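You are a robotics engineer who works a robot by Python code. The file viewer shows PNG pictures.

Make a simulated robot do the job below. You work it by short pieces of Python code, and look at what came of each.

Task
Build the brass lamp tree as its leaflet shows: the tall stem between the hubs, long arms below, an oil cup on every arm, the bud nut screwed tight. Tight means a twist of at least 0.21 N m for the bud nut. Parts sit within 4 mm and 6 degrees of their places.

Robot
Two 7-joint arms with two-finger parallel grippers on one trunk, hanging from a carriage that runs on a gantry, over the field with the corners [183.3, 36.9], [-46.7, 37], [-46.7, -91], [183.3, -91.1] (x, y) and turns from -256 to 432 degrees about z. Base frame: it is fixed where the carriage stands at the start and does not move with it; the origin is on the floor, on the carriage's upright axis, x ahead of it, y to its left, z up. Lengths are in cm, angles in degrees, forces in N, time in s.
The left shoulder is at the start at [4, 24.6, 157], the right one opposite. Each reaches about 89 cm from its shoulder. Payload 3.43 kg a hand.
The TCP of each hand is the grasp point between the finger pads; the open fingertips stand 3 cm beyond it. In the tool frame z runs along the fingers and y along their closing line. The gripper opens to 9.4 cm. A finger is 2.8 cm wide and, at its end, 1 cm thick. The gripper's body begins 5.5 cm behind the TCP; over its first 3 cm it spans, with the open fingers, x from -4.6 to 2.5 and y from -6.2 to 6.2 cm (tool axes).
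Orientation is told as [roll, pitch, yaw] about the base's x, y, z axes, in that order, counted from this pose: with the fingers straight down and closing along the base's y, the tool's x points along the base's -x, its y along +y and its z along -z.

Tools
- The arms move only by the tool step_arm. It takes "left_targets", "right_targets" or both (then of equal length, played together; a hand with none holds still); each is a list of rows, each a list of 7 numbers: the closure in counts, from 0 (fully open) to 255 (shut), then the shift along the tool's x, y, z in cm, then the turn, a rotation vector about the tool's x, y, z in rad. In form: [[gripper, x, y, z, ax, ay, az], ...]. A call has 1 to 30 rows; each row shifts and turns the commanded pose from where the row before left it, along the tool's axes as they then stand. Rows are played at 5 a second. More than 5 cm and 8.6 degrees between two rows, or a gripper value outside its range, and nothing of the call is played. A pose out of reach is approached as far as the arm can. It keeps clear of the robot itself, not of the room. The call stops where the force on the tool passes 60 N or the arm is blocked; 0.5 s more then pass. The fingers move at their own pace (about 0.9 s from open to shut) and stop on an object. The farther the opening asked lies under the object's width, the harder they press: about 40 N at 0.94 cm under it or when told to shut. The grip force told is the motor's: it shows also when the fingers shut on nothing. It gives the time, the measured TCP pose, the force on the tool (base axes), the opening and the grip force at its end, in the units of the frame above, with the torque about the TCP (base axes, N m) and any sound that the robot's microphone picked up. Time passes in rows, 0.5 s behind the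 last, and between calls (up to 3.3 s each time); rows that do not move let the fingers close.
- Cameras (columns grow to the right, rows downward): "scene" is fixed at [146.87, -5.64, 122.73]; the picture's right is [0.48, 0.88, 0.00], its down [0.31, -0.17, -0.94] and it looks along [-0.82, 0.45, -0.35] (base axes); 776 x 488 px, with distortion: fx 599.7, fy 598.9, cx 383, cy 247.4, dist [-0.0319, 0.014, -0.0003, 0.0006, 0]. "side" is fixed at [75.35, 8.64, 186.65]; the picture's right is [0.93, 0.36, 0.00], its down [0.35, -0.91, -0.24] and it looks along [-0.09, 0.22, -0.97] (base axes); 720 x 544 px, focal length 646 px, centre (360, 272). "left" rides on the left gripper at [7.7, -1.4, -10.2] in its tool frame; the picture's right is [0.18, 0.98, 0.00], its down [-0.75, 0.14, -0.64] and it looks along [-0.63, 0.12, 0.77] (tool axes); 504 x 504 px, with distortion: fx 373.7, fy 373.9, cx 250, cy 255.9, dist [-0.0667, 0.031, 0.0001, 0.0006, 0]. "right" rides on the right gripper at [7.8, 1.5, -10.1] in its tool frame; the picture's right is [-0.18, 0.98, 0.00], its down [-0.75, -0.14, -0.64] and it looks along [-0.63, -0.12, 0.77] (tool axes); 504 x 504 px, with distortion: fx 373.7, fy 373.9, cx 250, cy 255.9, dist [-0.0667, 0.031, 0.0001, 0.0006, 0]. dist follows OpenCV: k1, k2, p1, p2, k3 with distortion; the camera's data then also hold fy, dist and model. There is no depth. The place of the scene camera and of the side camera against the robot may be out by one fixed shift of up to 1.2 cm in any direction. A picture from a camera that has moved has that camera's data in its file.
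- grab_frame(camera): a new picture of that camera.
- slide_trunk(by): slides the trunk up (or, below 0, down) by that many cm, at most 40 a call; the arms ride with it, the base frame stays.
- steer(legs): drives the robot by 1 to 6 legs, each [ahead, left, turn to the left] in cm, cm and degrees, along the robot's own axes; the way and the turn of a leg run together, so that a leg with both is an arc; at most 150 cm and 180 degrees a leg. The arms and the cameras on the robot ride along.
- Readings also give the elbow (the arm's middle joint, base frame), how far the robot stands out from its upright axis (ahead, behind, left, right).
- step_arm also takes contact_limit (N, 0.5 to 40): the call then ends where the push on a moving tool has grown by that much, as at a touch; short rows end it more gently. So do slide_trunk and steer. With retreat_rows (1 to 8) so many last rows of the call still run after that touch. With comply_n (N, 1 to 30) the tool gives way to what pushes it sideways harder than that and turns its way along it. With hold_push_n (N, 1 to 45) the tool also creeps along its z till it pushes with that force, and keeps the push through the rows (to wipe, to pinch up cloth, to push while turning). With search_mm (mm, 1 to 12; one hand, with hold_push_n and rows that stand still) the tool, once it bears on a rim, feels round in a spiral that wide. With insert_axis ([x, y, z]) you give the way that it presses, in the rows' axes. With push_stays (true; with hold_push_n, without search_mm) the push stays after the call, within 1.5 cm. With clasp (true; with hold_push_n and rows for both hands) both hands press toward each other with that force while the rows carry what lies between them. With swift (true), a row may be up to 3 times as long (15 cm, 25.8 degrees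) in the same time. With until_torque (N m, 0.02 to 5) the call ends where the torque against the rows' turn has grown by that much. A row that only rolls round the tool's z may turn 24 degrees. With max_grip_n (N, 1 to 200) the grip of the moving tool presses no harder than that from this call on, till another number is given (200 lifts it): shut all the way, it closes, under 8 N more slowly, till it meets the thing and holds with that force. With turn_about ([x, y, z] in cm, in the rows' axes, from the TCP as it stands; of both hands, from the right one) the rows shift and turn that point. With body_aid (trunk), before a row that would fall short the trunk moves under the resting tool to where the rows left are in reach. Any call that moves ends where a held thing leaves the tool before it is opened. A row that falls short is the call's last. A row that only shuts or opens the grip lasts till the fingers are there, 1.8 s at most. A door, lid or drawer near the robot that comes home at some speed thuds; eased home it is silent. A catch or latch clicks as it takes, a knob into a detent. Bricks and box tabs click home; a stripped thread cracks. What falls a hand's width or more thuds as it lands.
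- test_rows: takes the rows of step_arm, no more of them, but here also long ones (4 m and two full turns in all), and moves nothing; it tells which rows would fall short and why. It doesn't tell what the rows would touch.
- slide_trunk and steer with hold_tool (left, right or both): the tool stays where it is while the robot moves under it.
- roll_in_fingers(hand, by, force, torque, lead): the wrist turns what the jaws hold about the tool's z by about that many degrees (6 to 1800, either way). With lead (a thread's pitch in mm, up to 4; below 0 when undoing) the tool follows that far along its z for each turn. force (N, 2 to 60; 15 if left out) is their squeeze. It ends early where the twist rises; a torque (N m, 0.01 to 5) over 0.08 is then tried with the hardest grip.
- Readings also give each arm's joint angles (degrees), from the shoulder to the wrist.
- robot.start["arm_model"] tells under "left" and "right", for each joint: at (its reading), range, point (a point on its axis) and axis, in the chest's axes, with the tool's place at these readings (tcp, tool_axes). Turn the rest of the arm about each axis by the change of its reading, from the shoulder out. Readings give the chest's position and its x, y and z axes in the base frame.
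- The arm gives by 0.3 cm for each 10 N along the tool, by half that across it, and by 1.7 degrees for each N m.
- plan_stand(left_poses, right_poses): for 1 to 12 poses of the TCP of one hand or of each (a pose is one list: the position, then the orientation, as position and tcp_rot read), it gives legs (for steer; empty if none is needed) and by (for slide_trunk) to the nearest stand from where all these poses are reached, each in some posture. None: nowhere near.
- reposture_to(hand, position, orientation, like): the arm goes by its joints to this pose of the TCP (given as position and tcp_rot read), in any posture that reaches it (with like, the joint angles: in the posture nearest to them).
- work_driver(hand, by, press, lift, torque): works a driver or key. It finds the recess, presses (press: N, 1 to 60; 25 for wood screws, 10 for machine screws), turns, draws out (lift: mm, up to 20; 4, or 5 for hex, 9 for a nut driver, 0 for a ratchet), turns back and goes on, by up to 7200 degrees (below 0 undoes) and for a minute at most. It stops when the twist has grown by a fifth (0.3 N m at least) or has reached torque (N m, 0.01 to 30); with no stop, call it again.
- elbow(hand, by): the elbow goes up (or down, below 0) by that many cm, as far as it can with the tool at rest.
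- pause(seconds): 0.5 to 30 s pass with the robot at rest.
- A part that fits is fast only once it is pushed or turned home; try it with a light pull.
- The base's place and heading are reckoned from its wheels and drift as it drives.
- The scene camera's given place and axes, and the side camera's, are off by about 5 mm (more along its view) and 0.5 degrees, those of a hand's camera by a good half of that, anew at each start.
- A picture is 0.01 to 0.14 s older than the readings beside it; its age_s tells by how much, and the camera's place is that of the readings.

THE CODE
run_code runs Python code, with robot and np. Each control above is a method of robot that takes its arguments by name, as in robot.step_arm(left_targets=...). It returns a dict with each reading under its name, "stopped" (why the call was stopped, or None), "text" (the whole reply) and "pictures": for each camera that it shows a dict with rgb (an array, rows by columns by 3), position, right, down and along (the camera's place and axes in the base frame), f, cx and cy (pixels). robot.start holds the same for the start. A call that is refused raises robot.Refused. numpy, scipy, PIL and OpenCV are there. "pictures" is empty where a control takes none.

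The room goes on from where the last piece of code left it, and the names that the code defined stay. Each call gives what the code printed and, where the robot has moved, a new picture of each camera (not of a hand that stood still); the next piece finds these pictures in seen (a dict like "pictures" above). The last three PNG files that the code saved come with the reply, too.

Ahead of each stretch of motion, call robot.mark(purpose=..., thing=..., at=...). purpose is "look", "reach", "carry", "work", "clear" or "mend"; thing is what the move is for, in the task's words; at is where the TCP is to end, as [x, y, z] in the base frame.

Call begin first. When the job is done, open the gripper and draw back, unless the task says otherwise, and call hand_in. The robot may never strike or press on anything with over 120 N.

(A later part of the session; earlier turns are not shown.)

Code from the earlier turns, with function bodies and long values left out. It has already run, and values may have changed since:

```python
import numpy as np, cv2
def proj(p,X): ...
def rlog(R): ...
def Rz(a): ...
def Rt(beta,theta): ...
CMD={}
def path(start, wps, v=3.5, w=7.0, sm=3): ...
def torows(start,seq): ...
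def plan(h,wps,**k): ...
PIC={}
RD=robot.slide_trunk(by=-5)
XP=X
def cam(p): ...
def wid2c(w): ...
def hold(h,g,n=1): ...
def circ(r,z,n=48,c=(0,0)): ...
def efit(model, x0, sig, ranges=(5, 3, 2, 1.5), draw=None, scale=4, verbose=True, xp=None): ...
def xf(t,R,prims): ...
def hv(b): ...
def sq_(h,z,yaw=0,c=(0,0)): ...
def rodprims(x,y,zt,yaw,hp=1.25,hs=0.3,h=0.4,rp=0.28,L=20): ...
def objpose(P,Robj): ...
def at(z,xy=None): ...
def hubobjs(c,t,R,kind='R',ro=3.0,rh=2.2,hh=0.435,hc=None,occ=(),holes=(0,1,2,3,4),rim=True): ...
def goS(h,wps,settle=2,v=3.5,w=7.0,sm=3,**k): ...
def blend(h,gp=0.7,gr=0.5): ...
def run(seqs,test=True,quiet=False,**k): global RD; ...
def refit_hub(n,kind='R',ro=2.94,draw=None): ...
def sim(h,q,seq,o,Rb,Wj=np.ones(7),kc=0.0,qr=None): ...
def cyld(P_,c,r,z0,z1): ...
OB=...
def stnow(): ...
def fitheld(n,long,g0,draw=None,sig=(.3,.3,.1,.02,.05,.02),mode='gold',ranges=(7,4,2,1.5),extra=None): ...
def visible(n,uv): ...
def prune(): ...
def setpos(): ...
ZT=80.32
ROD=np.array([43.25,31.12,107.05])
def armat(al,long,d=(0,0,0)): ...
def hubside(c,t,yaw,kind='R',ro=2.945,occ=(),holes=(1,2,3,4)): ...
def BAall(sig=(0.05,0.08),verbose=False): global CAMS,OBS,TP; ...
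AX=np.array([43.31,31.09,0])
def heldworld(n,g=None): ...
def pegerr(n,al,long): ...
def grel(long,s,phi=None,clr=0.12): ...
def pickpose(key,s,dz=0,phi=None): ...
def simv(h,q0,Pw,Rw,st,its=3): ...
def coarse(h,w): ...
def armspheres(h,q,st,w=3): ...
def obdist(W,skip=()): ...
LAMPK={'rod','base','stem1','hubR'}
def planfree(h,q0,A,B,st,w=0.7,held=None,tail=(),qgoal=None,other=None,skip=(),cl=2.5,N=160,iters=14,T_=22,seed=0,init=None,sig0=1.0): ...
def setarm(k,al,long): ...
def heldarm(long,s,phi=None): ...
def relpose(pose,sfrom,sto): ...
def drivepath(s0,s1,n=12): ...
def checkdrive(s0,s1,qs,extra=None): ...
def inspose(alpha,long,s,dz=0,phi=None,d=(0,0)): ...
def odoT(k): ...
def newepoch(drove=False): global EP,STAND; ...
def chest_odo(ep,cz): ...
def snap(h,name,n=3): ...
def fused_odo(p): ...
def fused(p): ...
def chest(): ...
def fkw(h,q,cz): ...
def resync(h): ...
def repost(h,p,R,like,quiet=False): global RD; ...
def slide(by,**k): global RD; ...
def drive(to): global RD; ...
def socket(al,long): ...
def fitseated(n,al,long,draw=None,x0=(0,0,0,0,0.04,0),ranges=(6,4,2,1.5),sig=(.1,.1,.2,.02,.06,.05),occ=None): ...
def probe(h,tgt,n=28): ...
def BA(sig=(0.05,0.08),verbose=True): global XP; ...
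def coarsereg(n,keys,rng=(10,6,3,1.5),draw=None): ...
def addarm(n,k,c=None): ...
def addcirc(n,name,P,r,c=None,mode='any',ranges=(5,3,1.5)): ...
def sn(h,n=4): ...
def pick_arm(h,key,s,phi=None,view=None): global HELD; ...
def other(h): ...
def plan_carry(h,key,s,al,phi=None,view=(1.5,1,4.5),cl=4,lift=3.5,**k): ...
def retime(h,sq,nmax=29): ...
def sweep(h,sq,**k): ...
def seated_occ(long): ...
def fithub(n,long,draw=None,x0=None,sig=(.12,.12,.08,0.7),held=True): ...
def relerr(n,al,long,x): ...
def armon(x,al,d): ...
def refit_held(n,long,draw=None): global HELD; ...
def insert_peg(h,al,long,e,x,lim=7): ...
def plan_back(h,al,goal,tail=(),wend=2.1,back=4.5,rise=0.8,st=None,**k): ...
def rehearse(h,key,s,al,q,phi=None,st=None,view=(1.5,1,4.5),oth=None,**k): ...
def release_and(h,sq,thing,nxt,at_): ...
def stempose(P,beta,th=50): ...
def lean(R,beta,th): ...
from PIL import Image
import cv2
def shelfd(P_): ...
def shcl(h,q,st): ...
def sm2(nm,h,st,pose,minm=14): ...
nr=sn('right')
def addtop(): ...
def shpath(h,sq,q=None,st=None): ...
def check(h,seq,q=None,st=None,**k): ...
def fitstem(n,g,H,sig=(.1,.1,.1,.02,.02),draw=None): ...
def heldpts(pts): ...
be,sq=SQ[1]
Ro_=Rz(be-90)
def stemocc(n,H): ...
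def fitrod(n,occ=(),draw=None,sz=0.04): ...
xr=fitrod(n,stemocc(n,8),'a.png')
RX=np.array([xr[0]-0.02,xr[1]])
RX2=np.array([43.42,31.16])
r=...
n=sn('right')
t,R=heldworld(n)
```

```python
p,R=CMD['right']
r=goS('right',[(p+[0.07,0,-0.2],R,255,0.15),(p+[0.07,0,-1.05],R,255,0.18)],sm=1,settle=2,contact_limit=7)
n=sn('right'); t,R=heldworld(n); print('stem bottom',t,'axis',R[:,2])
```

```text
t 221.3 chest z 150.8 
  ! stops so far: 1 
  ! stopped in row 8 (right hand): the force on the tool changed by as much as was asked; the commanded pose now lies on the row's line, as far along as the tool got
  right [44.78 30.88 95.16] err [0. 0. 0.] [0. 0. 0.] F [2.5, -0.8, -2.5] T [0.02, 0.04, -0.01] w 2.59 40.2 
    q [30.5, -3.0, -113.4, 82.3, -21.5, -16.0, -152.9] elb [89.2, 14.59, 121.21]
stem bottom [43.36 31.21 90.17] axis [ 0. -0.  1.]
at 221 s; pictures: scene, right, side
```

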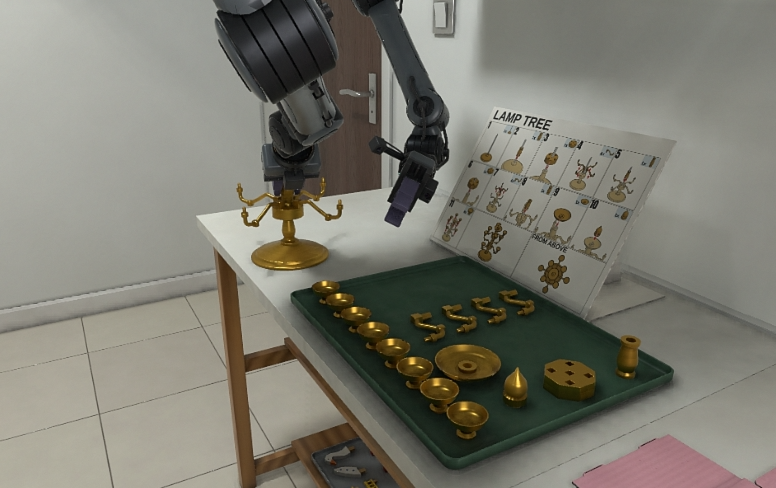

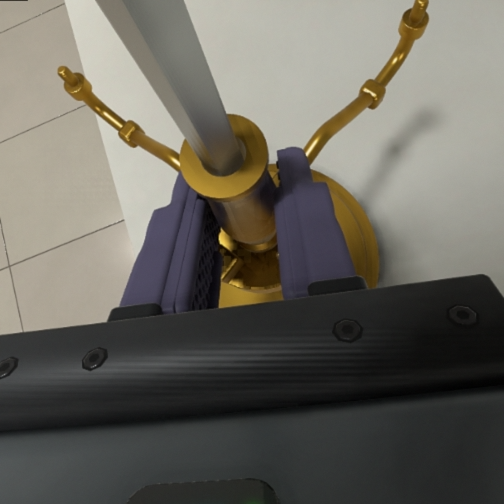

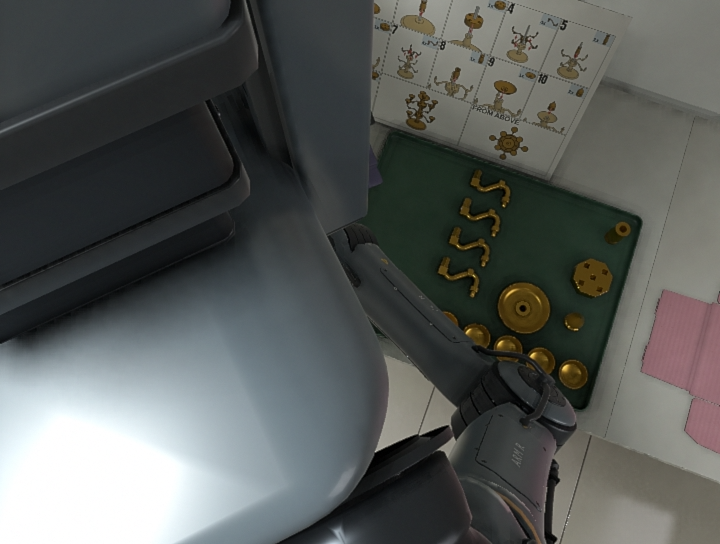

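```python
OB['stemTL']=lambda P_:cyld(P_,AX[:2],1.3,90,98.2); LAMPK.add('stemTL')
c=cam(nr)
xo=efit(lambda x:hubobjs(c,x[:3],Rz(x[3]),'O',x[4],2.2,0.436,0.44),[*XP['hubO'],0.5,3.1],[.3,.3,.1,2,.2],ranges=(4,2,1.5),draw='a.png',scale=8)
def hubgrip(P,be,th,clr=0.3):
    R=Rt(be,th); return np.array([P[0],P[1],ZT+clr])-R@[-1.37,0,2.95],R
p,R=CMD['right']; back=(p-4.5*hv(167)+[0,0,2.0],R); o,Rb=chest()
qb=sim('right',RD['right_joint angles'],path((p,R,0),[back]),o,Rb)[-1][0]
for be_ in(45,135):
    for th in(40,50):
        g=hubgrip(XP['hubO'],be_,th); pre=(g[0]-4*g[1][:,2]+[0,0,2],g[1]); print('==',be_,th)
        q=check('right',path((*back,wid2c(8)),[pre]),qb,skip=('hubO',)); q=check('right',path((*pre,wid2c(8)),[g],v=1.5),q,skip=('hubO',))
```

```text
fit n 236 rms 0.15 x [102.828, 44.794, 82.324, -0.209, 3.008] sd [0.008, 0.049, 0.085, 0.246, 0.009]
== 45 40
 rows 20 min margin 21 (j7 row 0) max err 0.00 end q [  23.   21.  -77.   74.   19.  -50. -116.] elbow [ 98.   3. 121.] max dq 4
   near: fing-A32 1.5@1, fing-nut 2.1@18, fing-A302 2.7@0, fing-stemTL 3.7@0
   shelf 35.5@19 elbow [ 98.   3. 121.] min j2 6
 rows 6 min margin 36 (j2 row 5) max err 0.00 end q [  24.   13.  -76.   55.   16.  -39. -112.] elbow [ 95.   7. 120.] max dq 5
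   near: fing-tray 0.3@5, fing-table 0.6@5, fing-nut 0.8@5, body-nut 1.8@5, box-dish 3.6@5, box-nut 3.7@5, fing-stem2 3.7@5
   shelf 35.7@0 elbow [ 98.   3. 121.] min j2 13
== 45 50
 rows 20 min margin 20 (j7 row 3) max err 0.00 end q [  18.   18.  -79.   69.   38.  -40. -126.] elbow [ 95.   3. 119.] max dq 5
   near: fing-nut 1.5@19, fing-A32 1.5@1, fing-A302 2.7@0, fing-stemTL 3.7@0
   shelf 38.0@19 elbow [ 95.   3. 119.] min j2 6
 rows 6 min margin 32 (j2 row 5) max err 0.00 end q [  21.    9.  -77.   49.   32.  -31. -119.] elbow [ 92.   7. 119.] max dq 5
   near: fing-nut -0.0@4, fing-tray 0.3@5, fing-table 0.6@5, body-nut 0.7@5, box-dish 2.2@5, box-tray 3.5@5, box-nut 3.6@5, box-table 3.8@5, body-dish 3.9@5
   shelf 38.1@0 elbow [ 94.   3. 119.] min j2 9
== 135 40
 rows 19 min margin 21 (j7 row 0) max err 0.00 end q [  53.   21. -103.   43.  -27.   30. -149.] elbow [106.  12. 130.] max dq 8
   near: fing-A32 1.4@1, fing-nut 2.5@18, fing-A302 2.8@0, fing-stemTL 3.9@0
   shelf 33.8@18 elbow [106.  12. 130.] min j2 5
 rows 6 min margin 9 (j4 row 5) max err 0.15 end q [  45.    2. -128.   11.    0.   47. -123.] elbow [ 96.  17. 125.] max dq 13
   near: fing-tray 0.3@5, fing-table 0.6@5, fing-nut 1.3@5, body-nut 1.8@5, fing-stem2 2.4@5, box-nut 2.8@5, fing-dish 3.3@5
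   shelf 34.0@0 elbow [106.  12. 130.] min j2 2
== 135 50
 rows 19 min margin 20 (j7 row 6) max err 0.00 end q [  49.   17. -104.   29.  -20.   47. -150.] elbow [104.  13. 128.] max dq 10
   near: fing-A32 1.4@1, fing-nut 1.7@18, fing-A302 2.8@0, fing-stemTL 3.9@0
   shelf 36.3@18 elbow [104.  13. 128.] min j2 6
 rows 6 min margin 1 (j4 row 4) max err 2.69 end q [  46.   12. -116.   25.   -1.   48. -132.] elbow [101.  14. 127.] max dq 22
   near: fing-nut 0.2@4, fing-tray 0.3@5, body-nut 0.6@5, fing-table 0.6@5, fing-stem2 2.6@5, box-nut 2.7@5, fing-dish 3.3@5, box-tray 3.5@5, box-table 3.8@5
   shelf 36.5@0 elbow [103.  13. 128.] min j2 3
at 221 s; pictures: a.png
```

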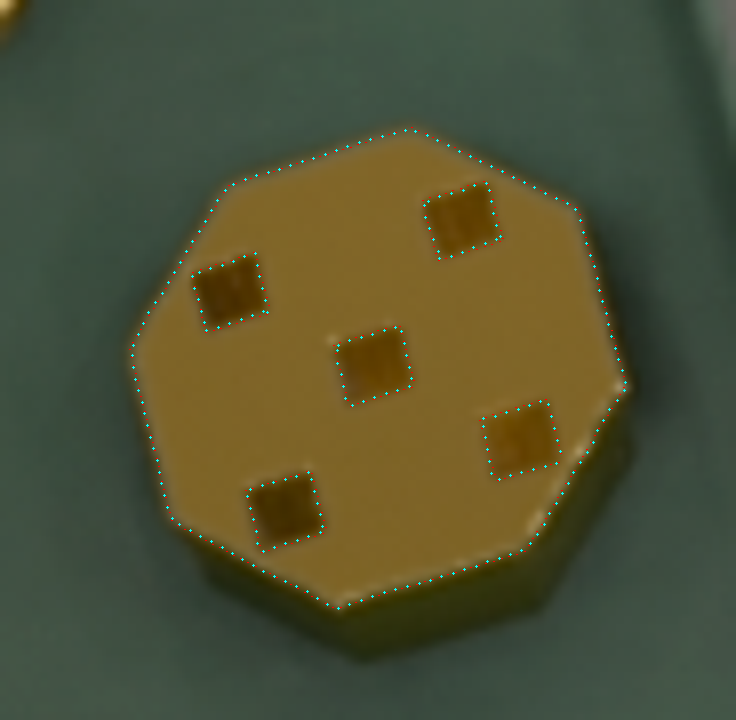

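```python
RO_=3.0; TH=38
g=hubgrip([102.85,44.82],45,TH); pre=(g[0]-3*g[1][:,2]+[0,0,3],g[1])
p,R=CMD['right']; lead=[(p-1.5*hv(167)+[0,0,0.7],R,None,1.2),(p-4.5*hv(167)+[0,0,2.5],R,None,2.4)]
sqR=path((p,R,wid2c(3.8)),lead+[(0.5*(lead[1][0]+pre[0])+[0,0,2],Rt(106,44),wid2c(6)),pre+(wid2c(7.4),)],v=4,w=7); sqR+=sqR[-1:]*2
q=check('right',sqR,skip=('hubO',)); q=check('right',path((*pre,wid2c(7.4)),[g],v=1.5),q,skip=('hubO',))
def hubat(z,be=167,off=0): R=Rt(be,TH); return at(z+0.3)-off*hv(be)-R@[-1.37,0,2.95],R
up=(g[0]+[0,0,6],g[1]); 
s_=path((*g,255),[up,(np.array([76,38,108.]),Rt(105,TH)),hubat(109,167,5)]); q=check('right',s_,q,w=6,skip=('hubO',))
q=check('right',path(s_[-1],[hubat(108),hubat(98.15)],v=1.5),q,w=6,skip=('hubO',))
print(robot.test_rows(right_targets=torows(CMD['right'],sqR[::3]+[(*g,0)]+s_[::2]+[(*hubat(108),0),(*hubat(98.15),0)]))['text'])
```

```text
rows 25 min margin 19 (j7 row 0) max err 0.00 end q [  24.   21.  -75.   74.   13.  -51. -113.] elbow [ 98.   3. 121.] max dq 5
   near: fing-stemTL 0.5@0, fing-A302 1.2@0, fing-rod 1.2@0, fing-A32 1.3@0, fing-A212 1.9@0, fing-A122 1.9@0, fing-hubR 2.2@0, fing-nut 3.0@21, cam-rod 3.0@0
   shelf 34.6@22 elbow [ 98.   3. 121.] min j2 -2
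 rows 6 min margin 36 (j2 row 5) max err 0.00 end q [  25.   13.  -76.   56.   12.  -40. -110.] elbow [ 96.   7. 121.] max dq 5
   near: fing-tray 0.3@5, fing-table 0.6@5, fing-nut 1.1@5, body-nut 2.0@5, box-nut 3.6@5, fing-stem2 3.7@5, box-dish 3.9@5
   shelf 34.8@0 elbow [ 98.   4. 121.] min j2 13
 rows 22 min margin 14 (j5 row 21) max err 0.00 end q [  31.   -4.  -90.  112.  -70.  -44. -120.] elbow [ 90.  16. 122.] max dq 9
   near: fing-tray 1.5@0, fing-table 1.8@0, fing-nut 2.1@0, body-nut 3.1@0, fing-stem2 3.8@0
   shelf 24.5@21 elbow [ 90.  16. 122.] min j2 -4
 rows 12 min margin 14 (j2 row 4) max err 0.00 end q [  26.   -6. -101.   92.  -43.  -40. -145.] elbow [ 87.  14. 121.] max dq 4
   near: fing-stemTL 1.7@11, body-rod 1.8@11, fing-rod 2.4@8
   shelf 24.4@2 elbow [ 87.  17. 122.] min j2 -9
every row is in reach
at 221 s; pictures: scene, side
```

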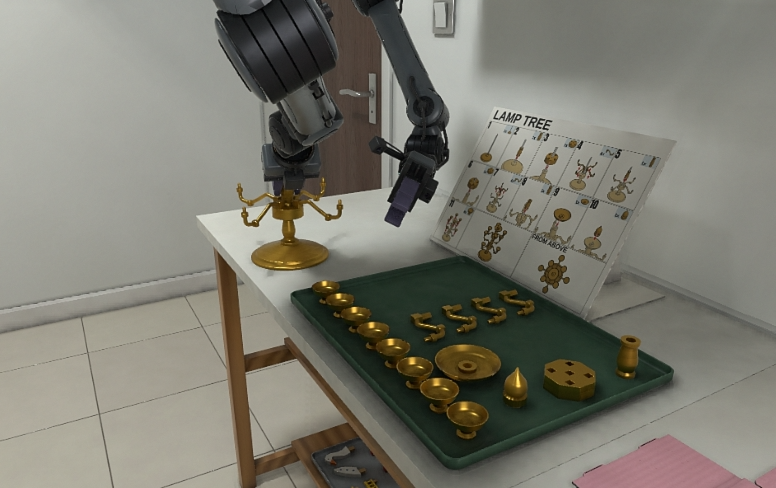

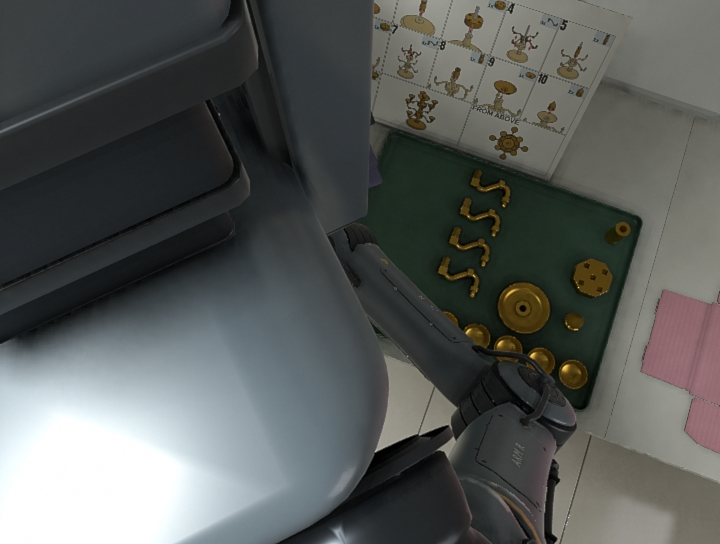

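```python
TH=42
g=hubgrip([102.85,44.82],45,TH); pre=(g[0]-3*g[1][:,2]+[0,0,3],g[1])
sqR=path((p,R,wid2c(3.8)),lead+[(0.5*(lead[1][0]+pre[0])+[0,0,2],Rt(106,46),wid2c(6)),pre+(wid2c(7.4),)],v=4,w=7); sqR+=sqR[-1:]*2
q=check('right',sqR,skip=('hubO',)); q=check('right',path((*pre,wid2c(7.4)),[g],v=1.5),q,skip=('hubO',))
robot.mark(purpose='clear',thing='tall stem',at=lead[1][0].tolist())
run({'right':hold('right',wid2c(3.8),1)},quiet=True)
robot.mark(purpose='reach',thing='octagonal hub',at=g[0].tolist())
r=run({'right':sqR}); n=sn('right'); c=cam(n)
xo=efit(lambda x:hubobjs(c,x[:3],Rz(x[3]),'O',RO_,2.2,0.436,0.44),[102.85,44.82,82.3,0],[.3,.3,.1,2],ranges=(5,3,1.5),draw='a.png')
```

```text
rows 25 min margin 19 (j7 row 0) max err 0.00 end q [  23.   21.  -78.   73.   22.  -48. -117.] elbow [ 98.   3. 121.] max dq 5
   near: fing-stemTL 0.5@0, fing-A302 1.2@0, fing-rod 1.2@0, fing-A32 1.3@0, fing-A212 1.9@0, fing-A122 1.9@0, fing-hubR 2.2@0, fing-nut 2.8@21, cam-rod 3.0@0
   shelf 35.5@22 elbow [ 98.   3. 121.] min j2 -2
 rows 6 min margin 36 (j2 row 5) max err 0.00 end q [  24.   13.  -77.   54.   19.  -38. -113.] elbow [ 95.   7. 120.] max dq 5
   near: fing-tray 0.3@5, fing-table 0.6@5, fing-nut 0.8@5, body-nut 1.5@5, box-dish 3.4@5, box-nut 3.6@5, fing-stem2 3.8@5
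   shelf 35.7@0 elbow [ 97.   3. 121.] min j2 13
t 227.1 chest z 150.81 
  ! stops so far: 1
  right [100.87  42.54  88.97] err [ 0.12 -0.19  0.01] [ 0.23  0.19 -0.17] F [0.17, 0.15, 0.01] T [0.0, 0.05, 0.0] w 6.93 0.1 
    q [23.2, 21.2, -78.1, 73.7, 22.1, -48.4, -116.2] elb [97.58, 3.05, 121.02]
fit n 477 rms 0.17 x [102.929, 44.826, 82.332, -0.245] sd [0.003, 0.004, 0.012, 0.087]
at 227 s; pictures: scene, right, side, a.png
```

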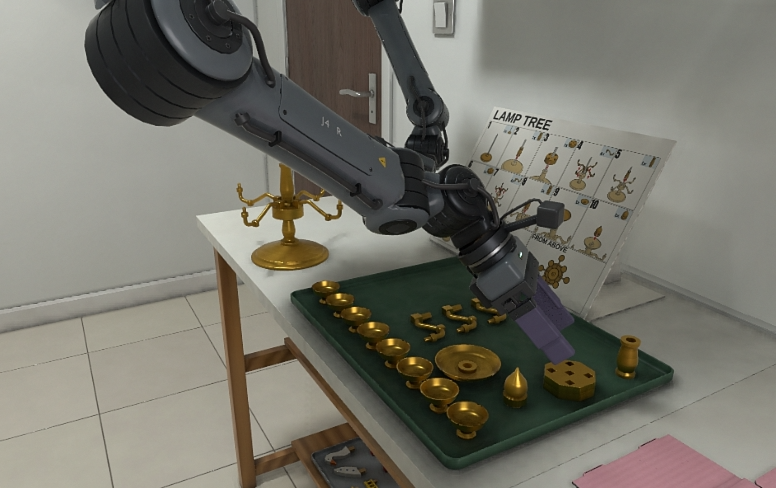

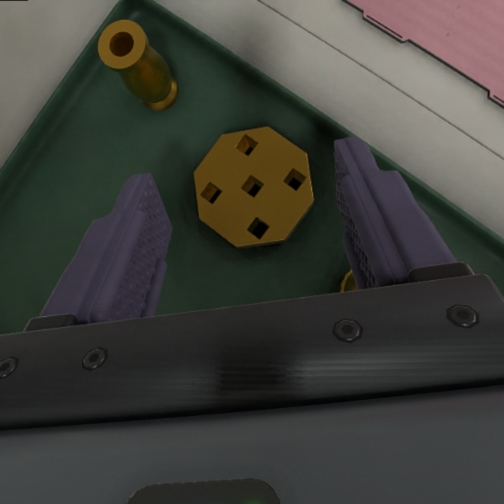

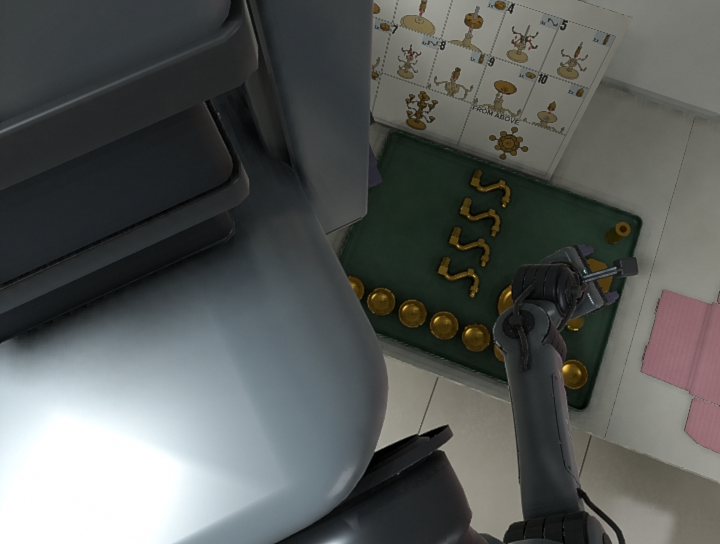

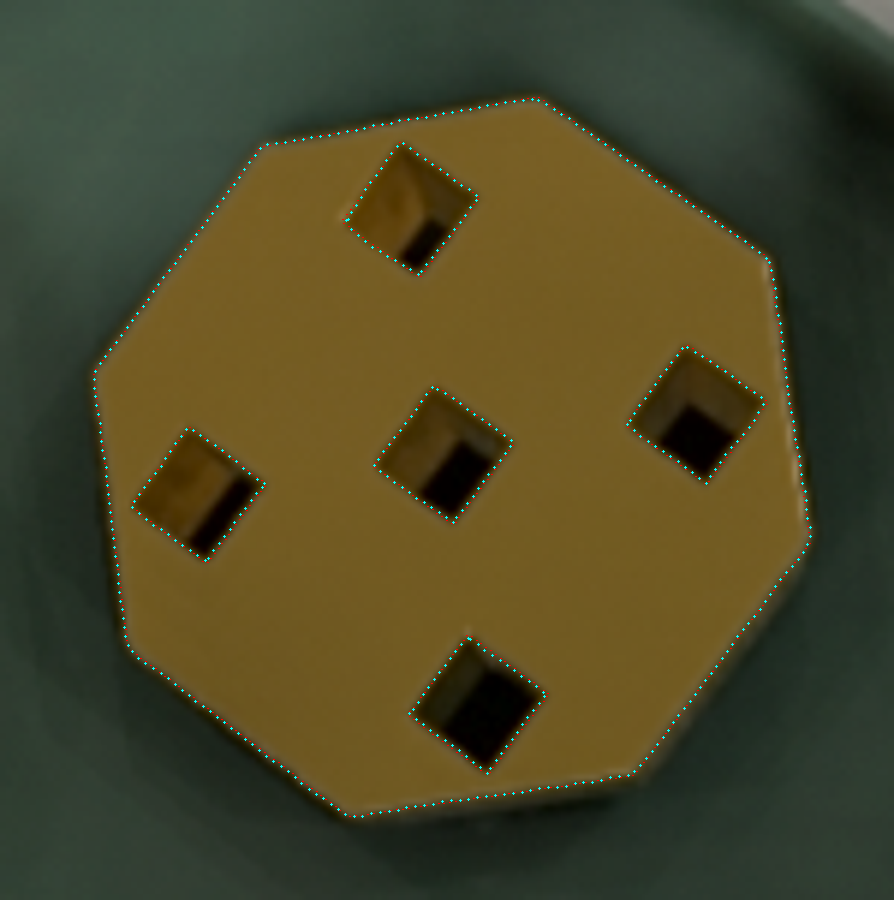

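```python
resync('right'); g=hubgrip(xo,45+xo[3],TH,0.33)
r=goS('right',[(g[0]-0.6*g[1][:,2]+[0,0,0.8],g[1],None,1.2),g+(None,0.35)],sm=2,contact_limit=5); n1=sn('right'); c=cam(n1)
xo1=efit(lambda x:hubobjs(c,x[:3],Rz(x[3]),'O',RO_,2.2,0.436,0.44),xo,[.3,.3,.1,2],ranges=(5,3,1.5))
t,R=fused(PIC[n1]); HELD=(R.T@(xo1[:3]-t),R.T@Rz(xo1[3])); print('hub top centre in tool',HELD[0])
if not r['stopped'] and abs(HELD[0][1])<0.25:
    r=run({'right':hold('right',255,1)}); n2=sn('right')
    tw,Rw=refit_hub(n2,'O',RO_,'a.png'); t,R=fused(PIC[n2]); HELD=(R.T@(tw-t),R.T@Rw); print(HELD[0],tw,np.degrees(rlog(Rw)))
```

```text
t 230.3 chest z 150.81 
  ! stops so far: 1
  right [102.05  44.24  83.76] err [-0.2   0.09 -0.  ] [-0.06 -0.32  0.17] F [-0.26, -0.08, -0.11] T [0.02, 0.04, 0.02] w 6.93 0.0 
    q [24.5, 12.4, -78.2, 54.2, 19.4, -38.4, -112.5] elb [94.94, 7.54, 120.33]
fit n 656 rms 0.22 x [102.867, 44.776, 82.293, -0.244] sd [0.002, 0.002, 0.006, 0.059]
hub top centre in tool [-0.27  0.19  1.73]
t 231.5 chest z 150.81 
  ! stops so far: 1
  right [102.12  44.2   83.74] err [ 0.01 -0.01 -0.01] [-0.03 -0.23 -0.01] F [0.53, -0.46, 0.11] T [-0.08, 0.06, 0.03] w 5.97 40.1 
    q [24.5, 12.4, -78.2, 54.1, 19.5, -38.4, -112.5] elb [94.94, 7.54, 120.33]
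fit n 588 rms 0.24 x [-0.258, 0.006, 1.694, -0.011, -0.0, 0.005] sd [0.006, 0.002, 0.007, 0.004, 0.004, 0.001]
[-0.26  0.01  1.69] [102.8   44.86  82.32] [-0.65 -0.08 -0.06]
at 232 s; pictures: scene, right, side, a.png
```

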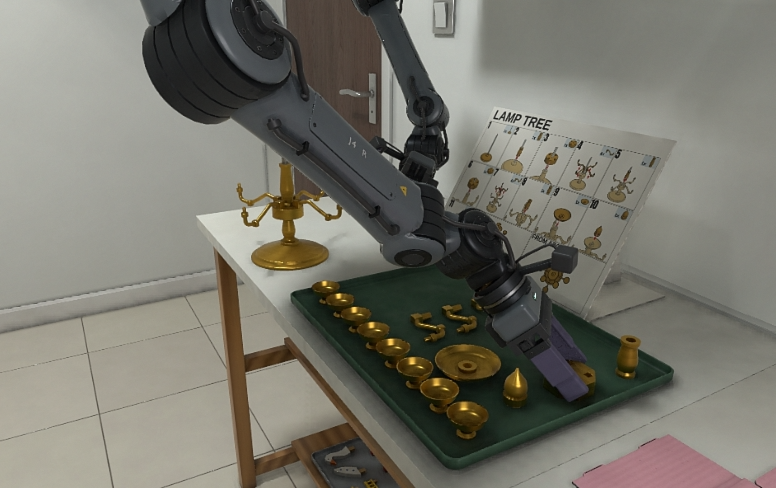

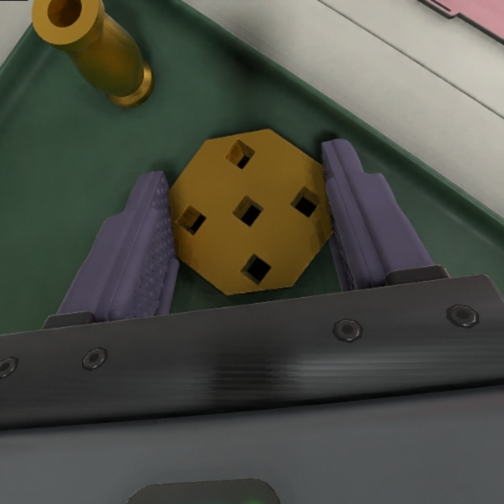

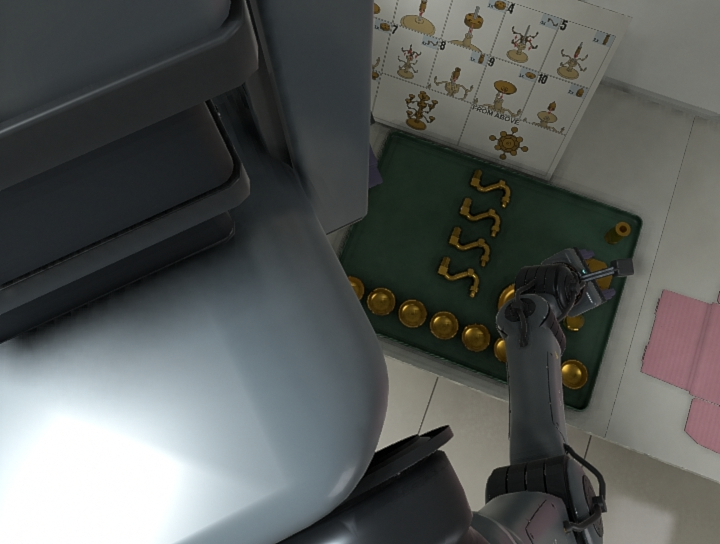

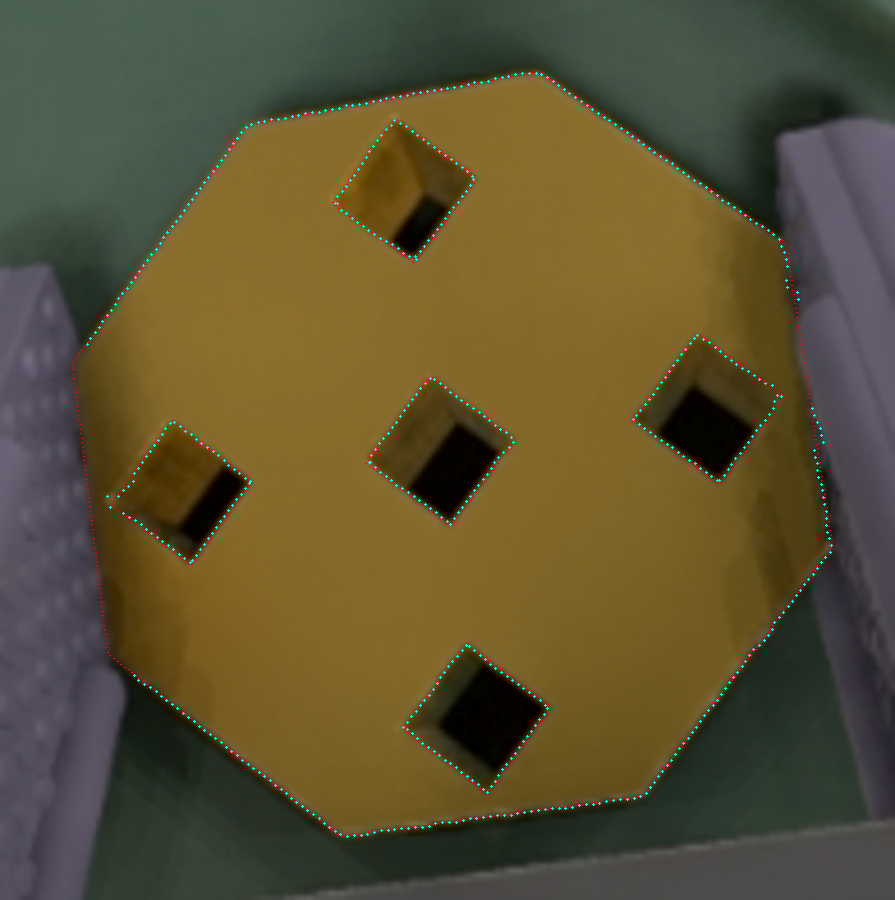

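```python
HELD=(HELD[0],R.T@Rz(-0.06)); h='right'; resync(h); OB.pop('hubO',None)
hd=heldpts([(2.1*np.cos(a),2.1*np.sin(a),-1,1.2) for a in np.radians(np.arange(0,360,15))])
RO=Rz(122.45); ROD[:2]=RX; be=167.3
p,R=CMD[h]; up=(p+[0,0,5.5],R); o,Rb=chest(); q0=sim(h,RD[h+'_joint angles'],path((p,R,255),[up]),o,Rb)[-1][0]
vw=objpose(at(110.3)-6*hv(be),RO); tail=[objpose(at(z),RO) for z in(109.6,105,100.15)]
SQ=[]
for sd in(0,1):
    w_=planfree(h,q0,up,vw,stnow(),w=6,held=hd,tail=tail,other=other(h),cl=4,iters=14,T_=20,sig0=.6,seed=sd,qgoal=np.array([30,-2,-108,95,-35,-35,-143]))
    sq=plan(h,[(p+[0,0,1],R,255,1.0),up+(255,2.4)]+w_); sq+=sq[-1:]*2; SQ.append(sq)
    q=check(h,sq,held=hd,w=6); check(h,path(sq[-1],tail,v=1.5),q,held=hd,w=6)
    print(robot.test_rows(right_targets=torows(CMD[h],(sq+path(sq[-1],tail,v=3))[::2][:30]))['text'])
```

```text
plan cost 38.6 clear 0.9 margin 16 [[95, 44, 94], [85, 43, 99], [75, 39, 104], [64, 35, 107], [53, 31, 111]]
 rows 25 min margin 25 (j2 row 22) max err 0.00 end q [  34.    2.  -93.  115.  -58.  -39. -127.] elbow [ 93.  15. 123.] max dq 7
   near: held-tray 0.1@0, held-table 0.4@0, fing-tray 0.7@0, fing-table 1.0@0, fing-nut 1.4@0, body-nut 1.9@0, held-rod 2.8@22, box-dish 3.7@0, box-nut 3.8@0
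   shelf 26.6@22 elbow [ 93.  15. 123.] min j2 2
 rows 13 min margin 17 (j2 row 5) max err 0.00 end q [  28.   -4. -104.   93.  -37.  -34. -147.] elbow [ 88.  14. 121.] max dq 3
   near: held-stemTL 0.0@12, held-rod 0.2@5, fing-stemTL 1.7@12, fing-rod 2.4@6, body-rod 2.5@12
   shelf 26.2@3 elbow [ 90.  16. 122.] min j2 -6
every row is in reach
 plan cost 38.6 clear 0.9 margin 17 [[95, 43, 93], [85, 41, 99], [75, 38, 103], [64, 34, 106], [53, 30, 110]]
 rows 25 min margin 25 (j2 row 22) max err 0.00 end q [  34.    2.  -93.  115.  -58.  -39. -127.] elbow [ 93.  15. 122.] max dq 7
   near: held-tray 0.1@0, held-table 0.4@0, fing-tray 0.6@0, fing-table 1.0@0, fing-nut 1.4@0, body-nut 1.9@0, held-rod 2.8@22, box-dish 3.7@0, box-nut 3.8@0
   shelf 26.6@22 elbow [ 93.  15. 122.] min j2 2
 rows 13 min margin 17 (j2 row 5) max err 0.00 end q [  28.   -3. -103.   93.  -38.  -35. -147.] elbow [ 88.  14. 121.] max dq 3
   near: held-stemTL 0.0@12, held-rod 0.2@5, fing-stemTL 1.7@12, fing-rod 2.4@6, body-rod 2.5@12
   shelf 26.2@3 elbow [ 90.  16. 122.] min j2 -6
every row is in reach
at 232 s; pictures: scene, side
```

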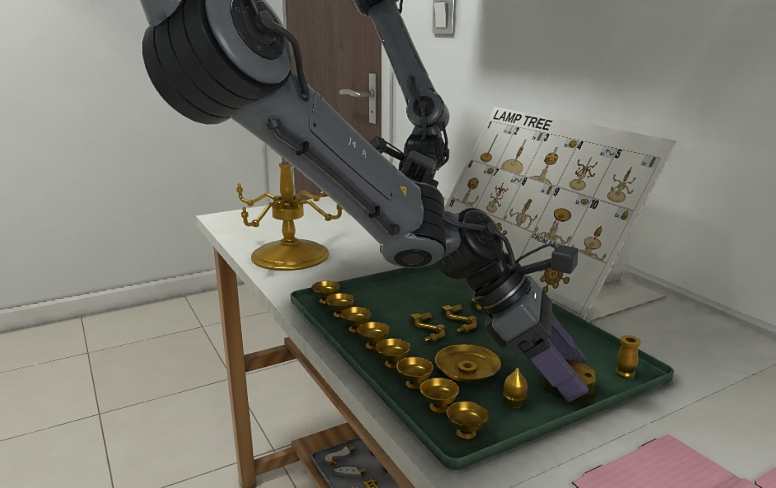

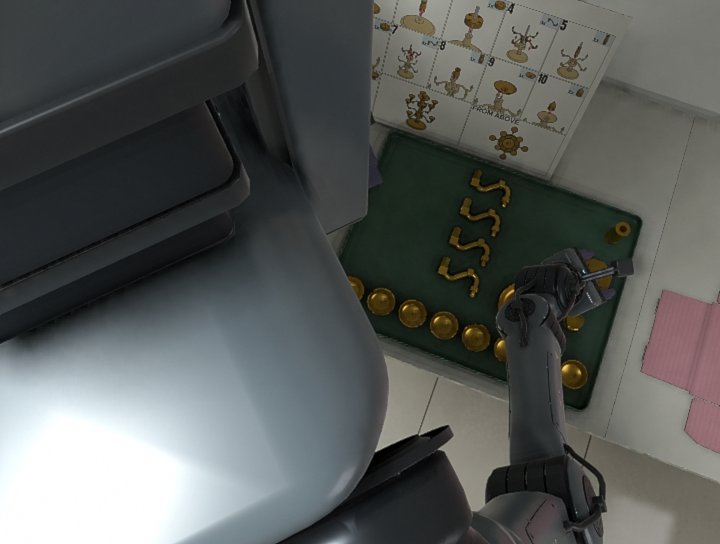

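```python
robot.mark(purpose='carry',thing='octagonal hub',at=tail[-1][0].tolist())
r=run({'right':SQ[1]}); n=sn('right')
tw,Rw=refit_hub(n,'O',RO_); t,R=fused(PIC[n]); print(R.T@(tw-t),np.degrees(rlog(RO.T@Rw)))
def hubocc(n): t,R=heldworld(n); return xf(t,R,[np.vstack([circ(3.35,0),circ(3.35,-2)])])
xr=fitrod(n,hubocc(n),'a.png')
```

```text
t 236.6 chest z 150.89 
  ! stops so far: 1
  right [ 50.51  29.75 111.95] err [0.38 0.18 0.22] [-0.13  0.08 -0.02] F [-0.5, -0.19, -4.19] T [-0.01, -0.05, 0.0] w 5.97 39.8 
    q [33.5, 2.8, -91.8, 115.0, -59.4, -38.9, -127.3] elb [93.34, 14.19, 122.62]
fit n 607 rms 0.29 x [-0.298, 0.002, 1.754, 0.006, -0.002, 0.0] sd [0.006, 0.003, 0.007, 0.004, 0.005, 0.001]
[-0.3   0.    1.75] [ 0.47 -0.04 -0.01]
fit n 56 rms 0.13 x [43.35, 31.104, 107.046] sd [0.023, 0.005, 0.039]
at 237 s; pictures: scene, right, side, a.png
```

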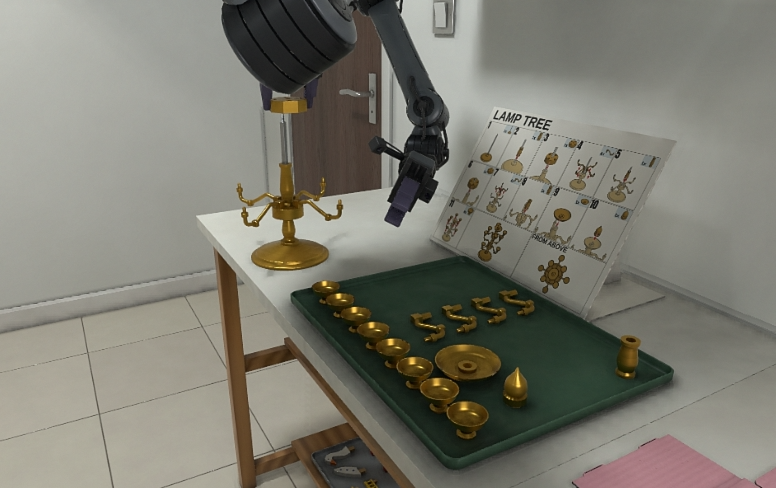

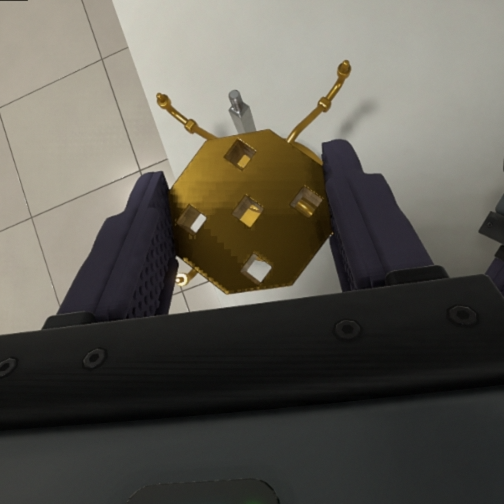

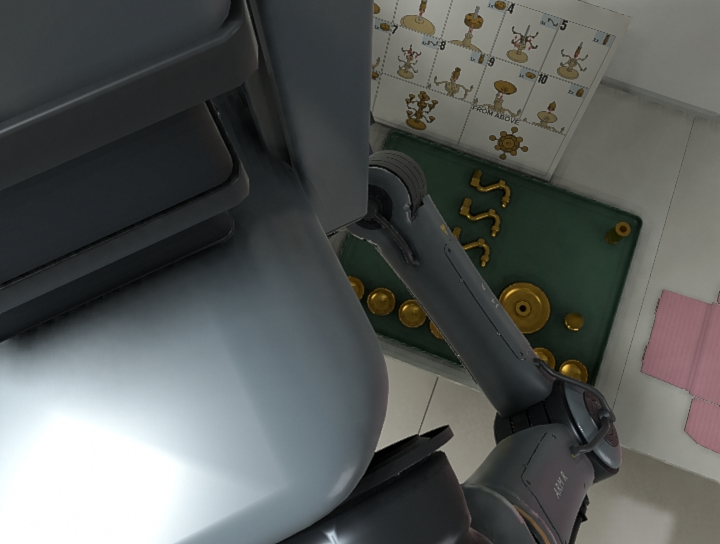

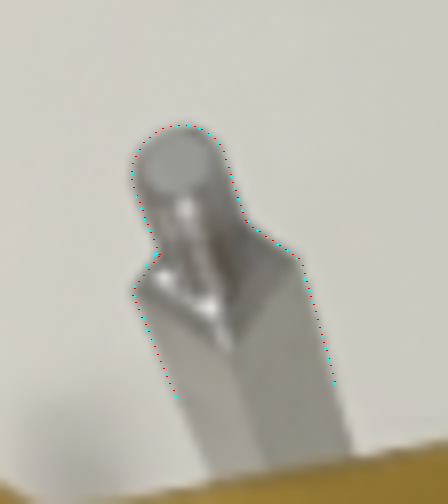

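```python
HELD=(np.array([-0.28,0.0,1.73]),HELD[1]); resync('right'); RX=np.array([43.35,31.11])
r=goS('right',[objpose(at(110.0,RX)-1.2*hv(be),RO)+(255,2.0),objpose(at(109.5,RX),RO)+(255,0.7)],sm=2,settle=2)
n=sn('right'); t,R=heldworld(n); print('hub top',t,np.degrees(rlog(RO.T@R)))
c=cam(n); im=cv2.resize(PIC[n]['rgb'][180:245,215:285],None,fx=12,fy=12,interpolation=cv2.INTER_CUBIC)
for P_,col in ((circ(0.29,107.05,24,RX),(255,0,0)),(xf(t,R,[sq_(0.44,-2)])[0],(0,255,255)),(xf(t,R,[sq_(0.44,0)])[0],(0,255,0))):
    uv=((proj(c,P_)-[215,180]+0.5)*12).astype(np.int32); cv2.polylines(im,[uv],True,col,1)
Image.fromarray(im).save('a.png')
```

```text
t 238.3 chest z 150.89 
  ! stops so far: 1
  right [ 44.12  30.84 110.94] err [-0.16 -0.05 -0.03] [-0.03  0.07 -0.04] F [-0.22, 0.62, -4.58] T [-0.03, -0.05, -0.01] w 5.97 39.7 
    q [30.7, -6.5, -96.1, 105.4, -54.5, -41.8, -130.0] elb [87.82, 16.75, 121.59]
hub top [ 43.19  31.06 109.47] [ 0.07 -0.01 -0.04]
at 238 s; pictures: scene, right, side, a.png
```

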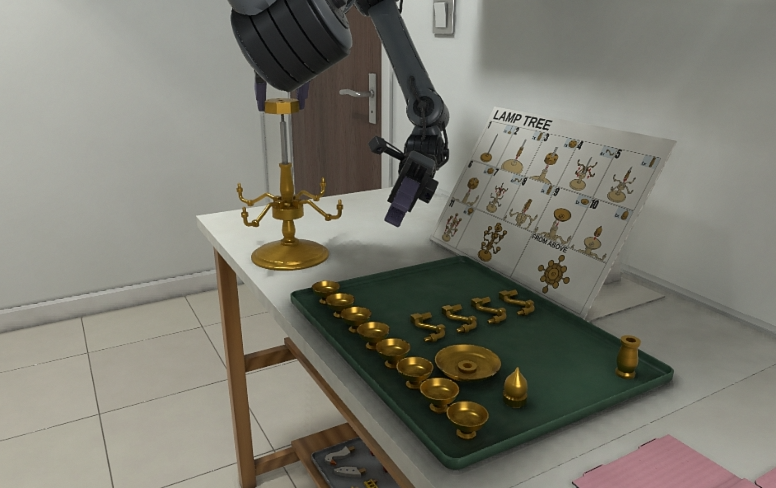

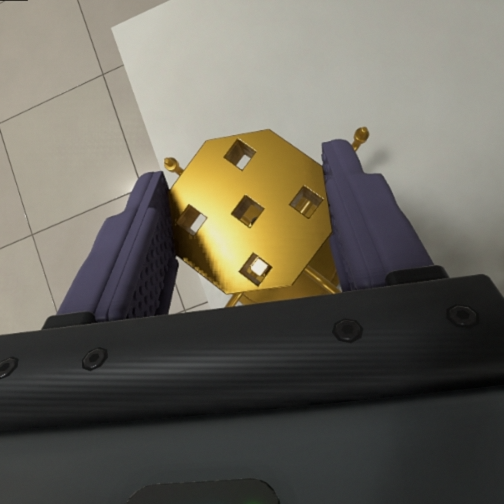

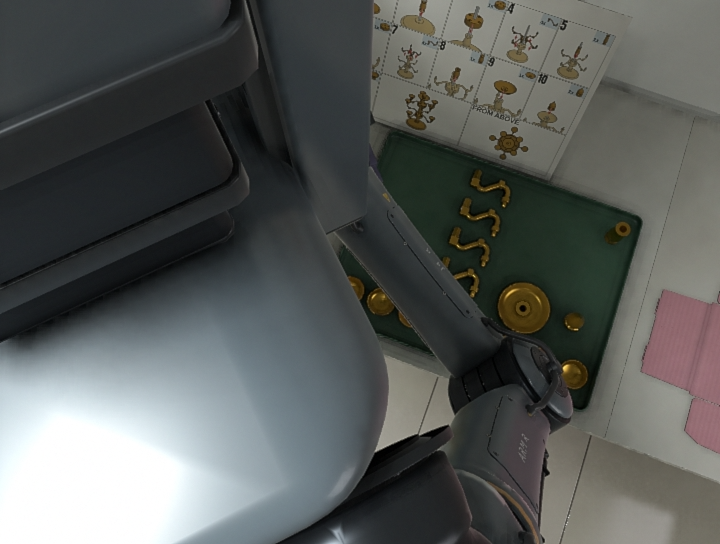

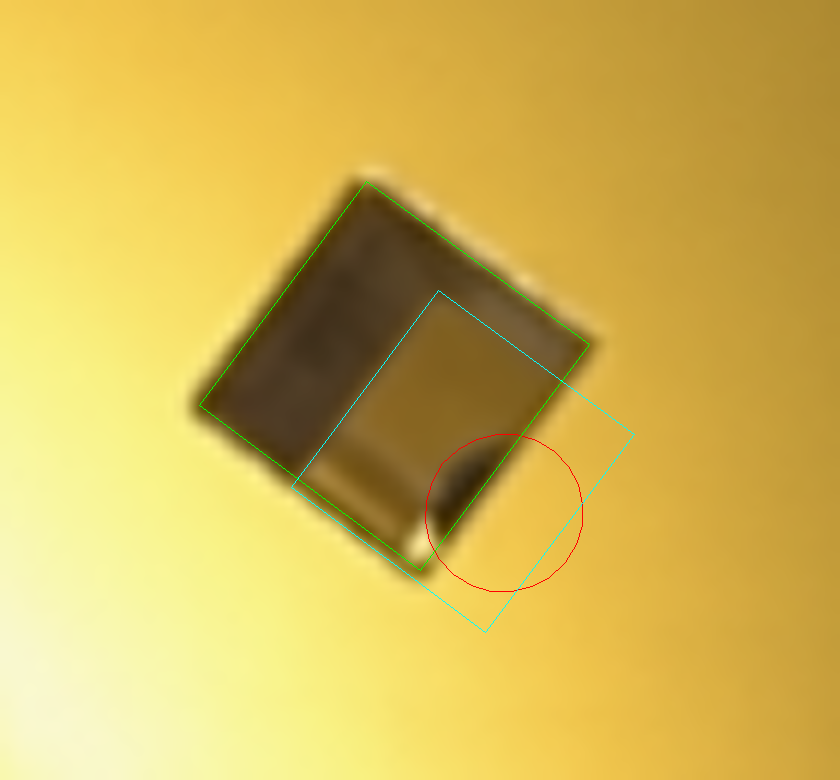

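```python
blend('right',1,0.3)
r=goS('right',[objpose(at(109.35,RX),RO)+(255,0.1),objpose(at(108.0,RX),RO)+(255,0.25),objpose(at(106.3,RX),RO)+(255,0.18)],sm=1,settle=1,contact_limit=7)
n=sn('right'); t,R=heldworld(n); print('hub top',t,np.degrees(rlog(RO.T@R)))
def showhole(n):
    c=cam(n); t,R=heldworld(n); im=cv2.resize(PIC[n]['rgb'][180:245,215:285],None,fx=12,fy=12,interpolation=cv2.INTER_CUBIC)
    for P_,col in ((circ(0.29,107.05,24,t[:2]),(255,0,0)),(xf(t,R,[sq_(0.44,0)])[0],(0,255,0))):
        uv=((proj(c,P_)-[215,180]+0.5)*12).astype(np.int32); cv2.polylines(im,[uv],True,col,1)
    Image.fromarray(im).save('a.png')
showhole(n)
```

```text
t 242.2 chest z 150.61 
  ! stops so far: 1
  right [ 44.32  30.91 107.69] err [ 0.04  0.02 -0.07] [-0.02 -0.03 -0.02] F [2.3, 0.5, -4.3] T [0.0, -0.07, -0.03] w 5.97 39.6 
    q [29.6, -4.7, -98.3, 102.0, -48.4, -40.1, -136.7] elb [88.19, 15.61, 121.38]
hub top [ 43.39  31.13 106.22] [-0.01  0.04 -0.02]
at 242 s; pictures: scene, right, side, a.png
```

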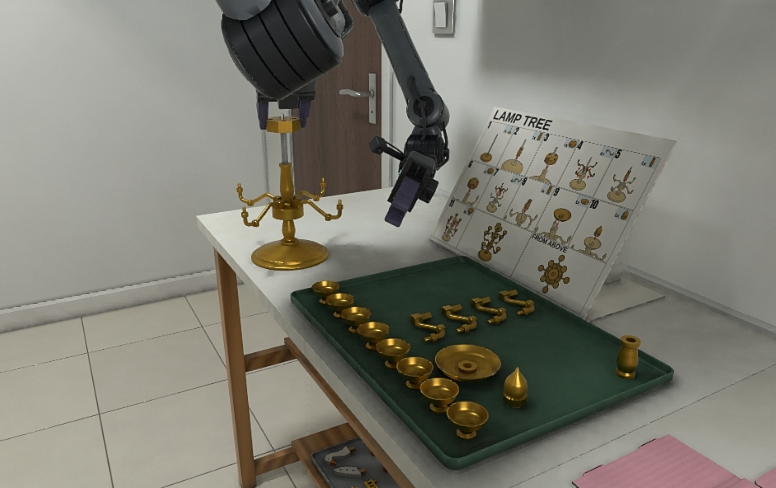

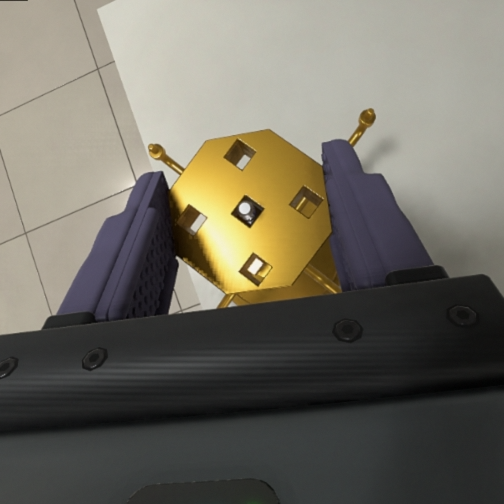

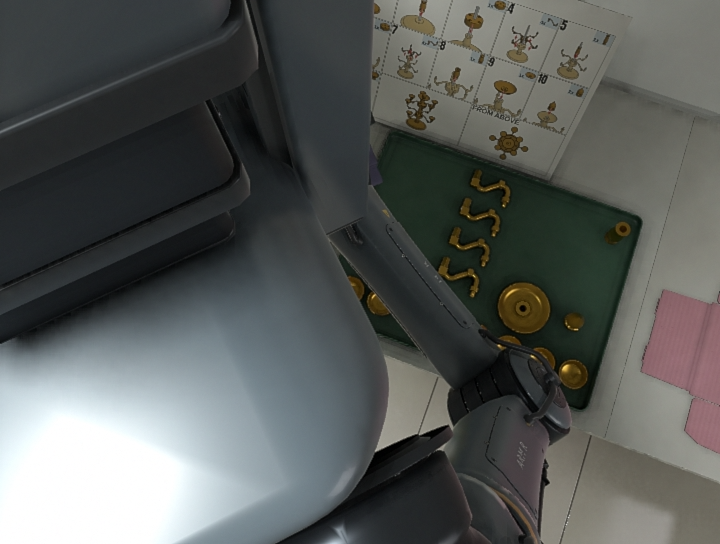

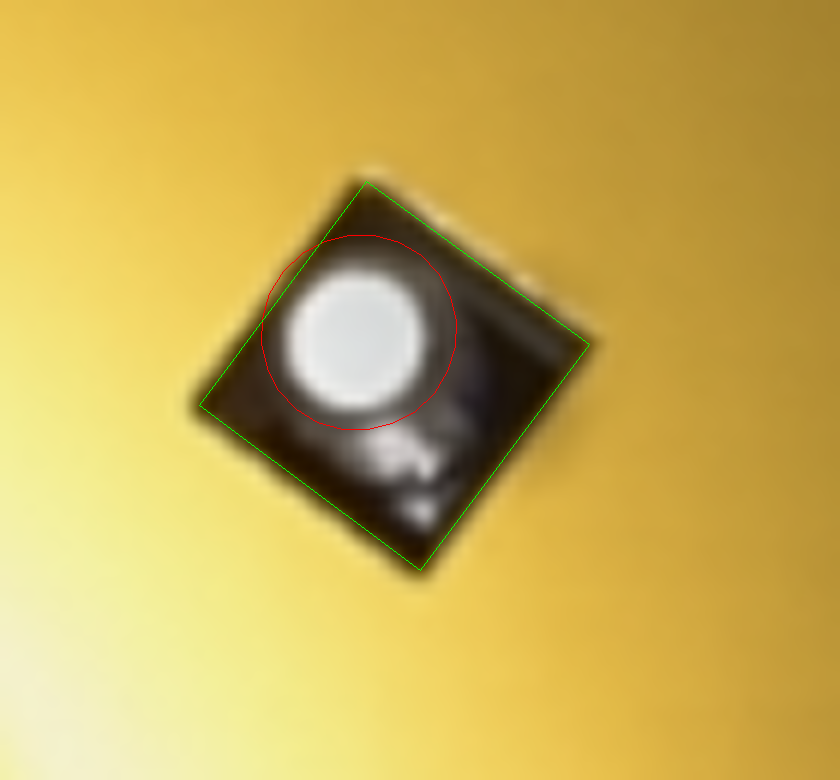

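```python
RX2=np.array([43.42,31.15])
r=goS('right',[objpose(at(100.8,RX2),RO)+(255,0.5),objpose(at(99.6,RX2),RO)+(255,0.18)],sm=1,settle=2,contact_limit=8)
n=sn('right'); t,R=heldworld(n); print('hub top',t,np.degrees(rlog(RO.T@R)))
```

```text
t 246.6 chest z 150.62 
  ! stops so far: 1 
  ! stopped in row 19 (right hand): the force on the tool changed by as much as was asked; the commanded pose now lies on the row's line, as far along as the tool got
  right [ 44.32  30.86 101.51] err [0. 0. 0.] [0. 0. 0.] F [-0.3, 0.0, -1.9] T [0.0, -0.04, 0.02] w 5.97 39.6 
    q [27.8, -3.2, -102.9, 93.6, -37.7, -34.8, -147.3] elb [88.46, 13.82, 120.56]
hub top [ 43.39  31.08 100.04] [ 0.14 -0.01 -0.05]
at 247 s; pictures: scene, right, side
```

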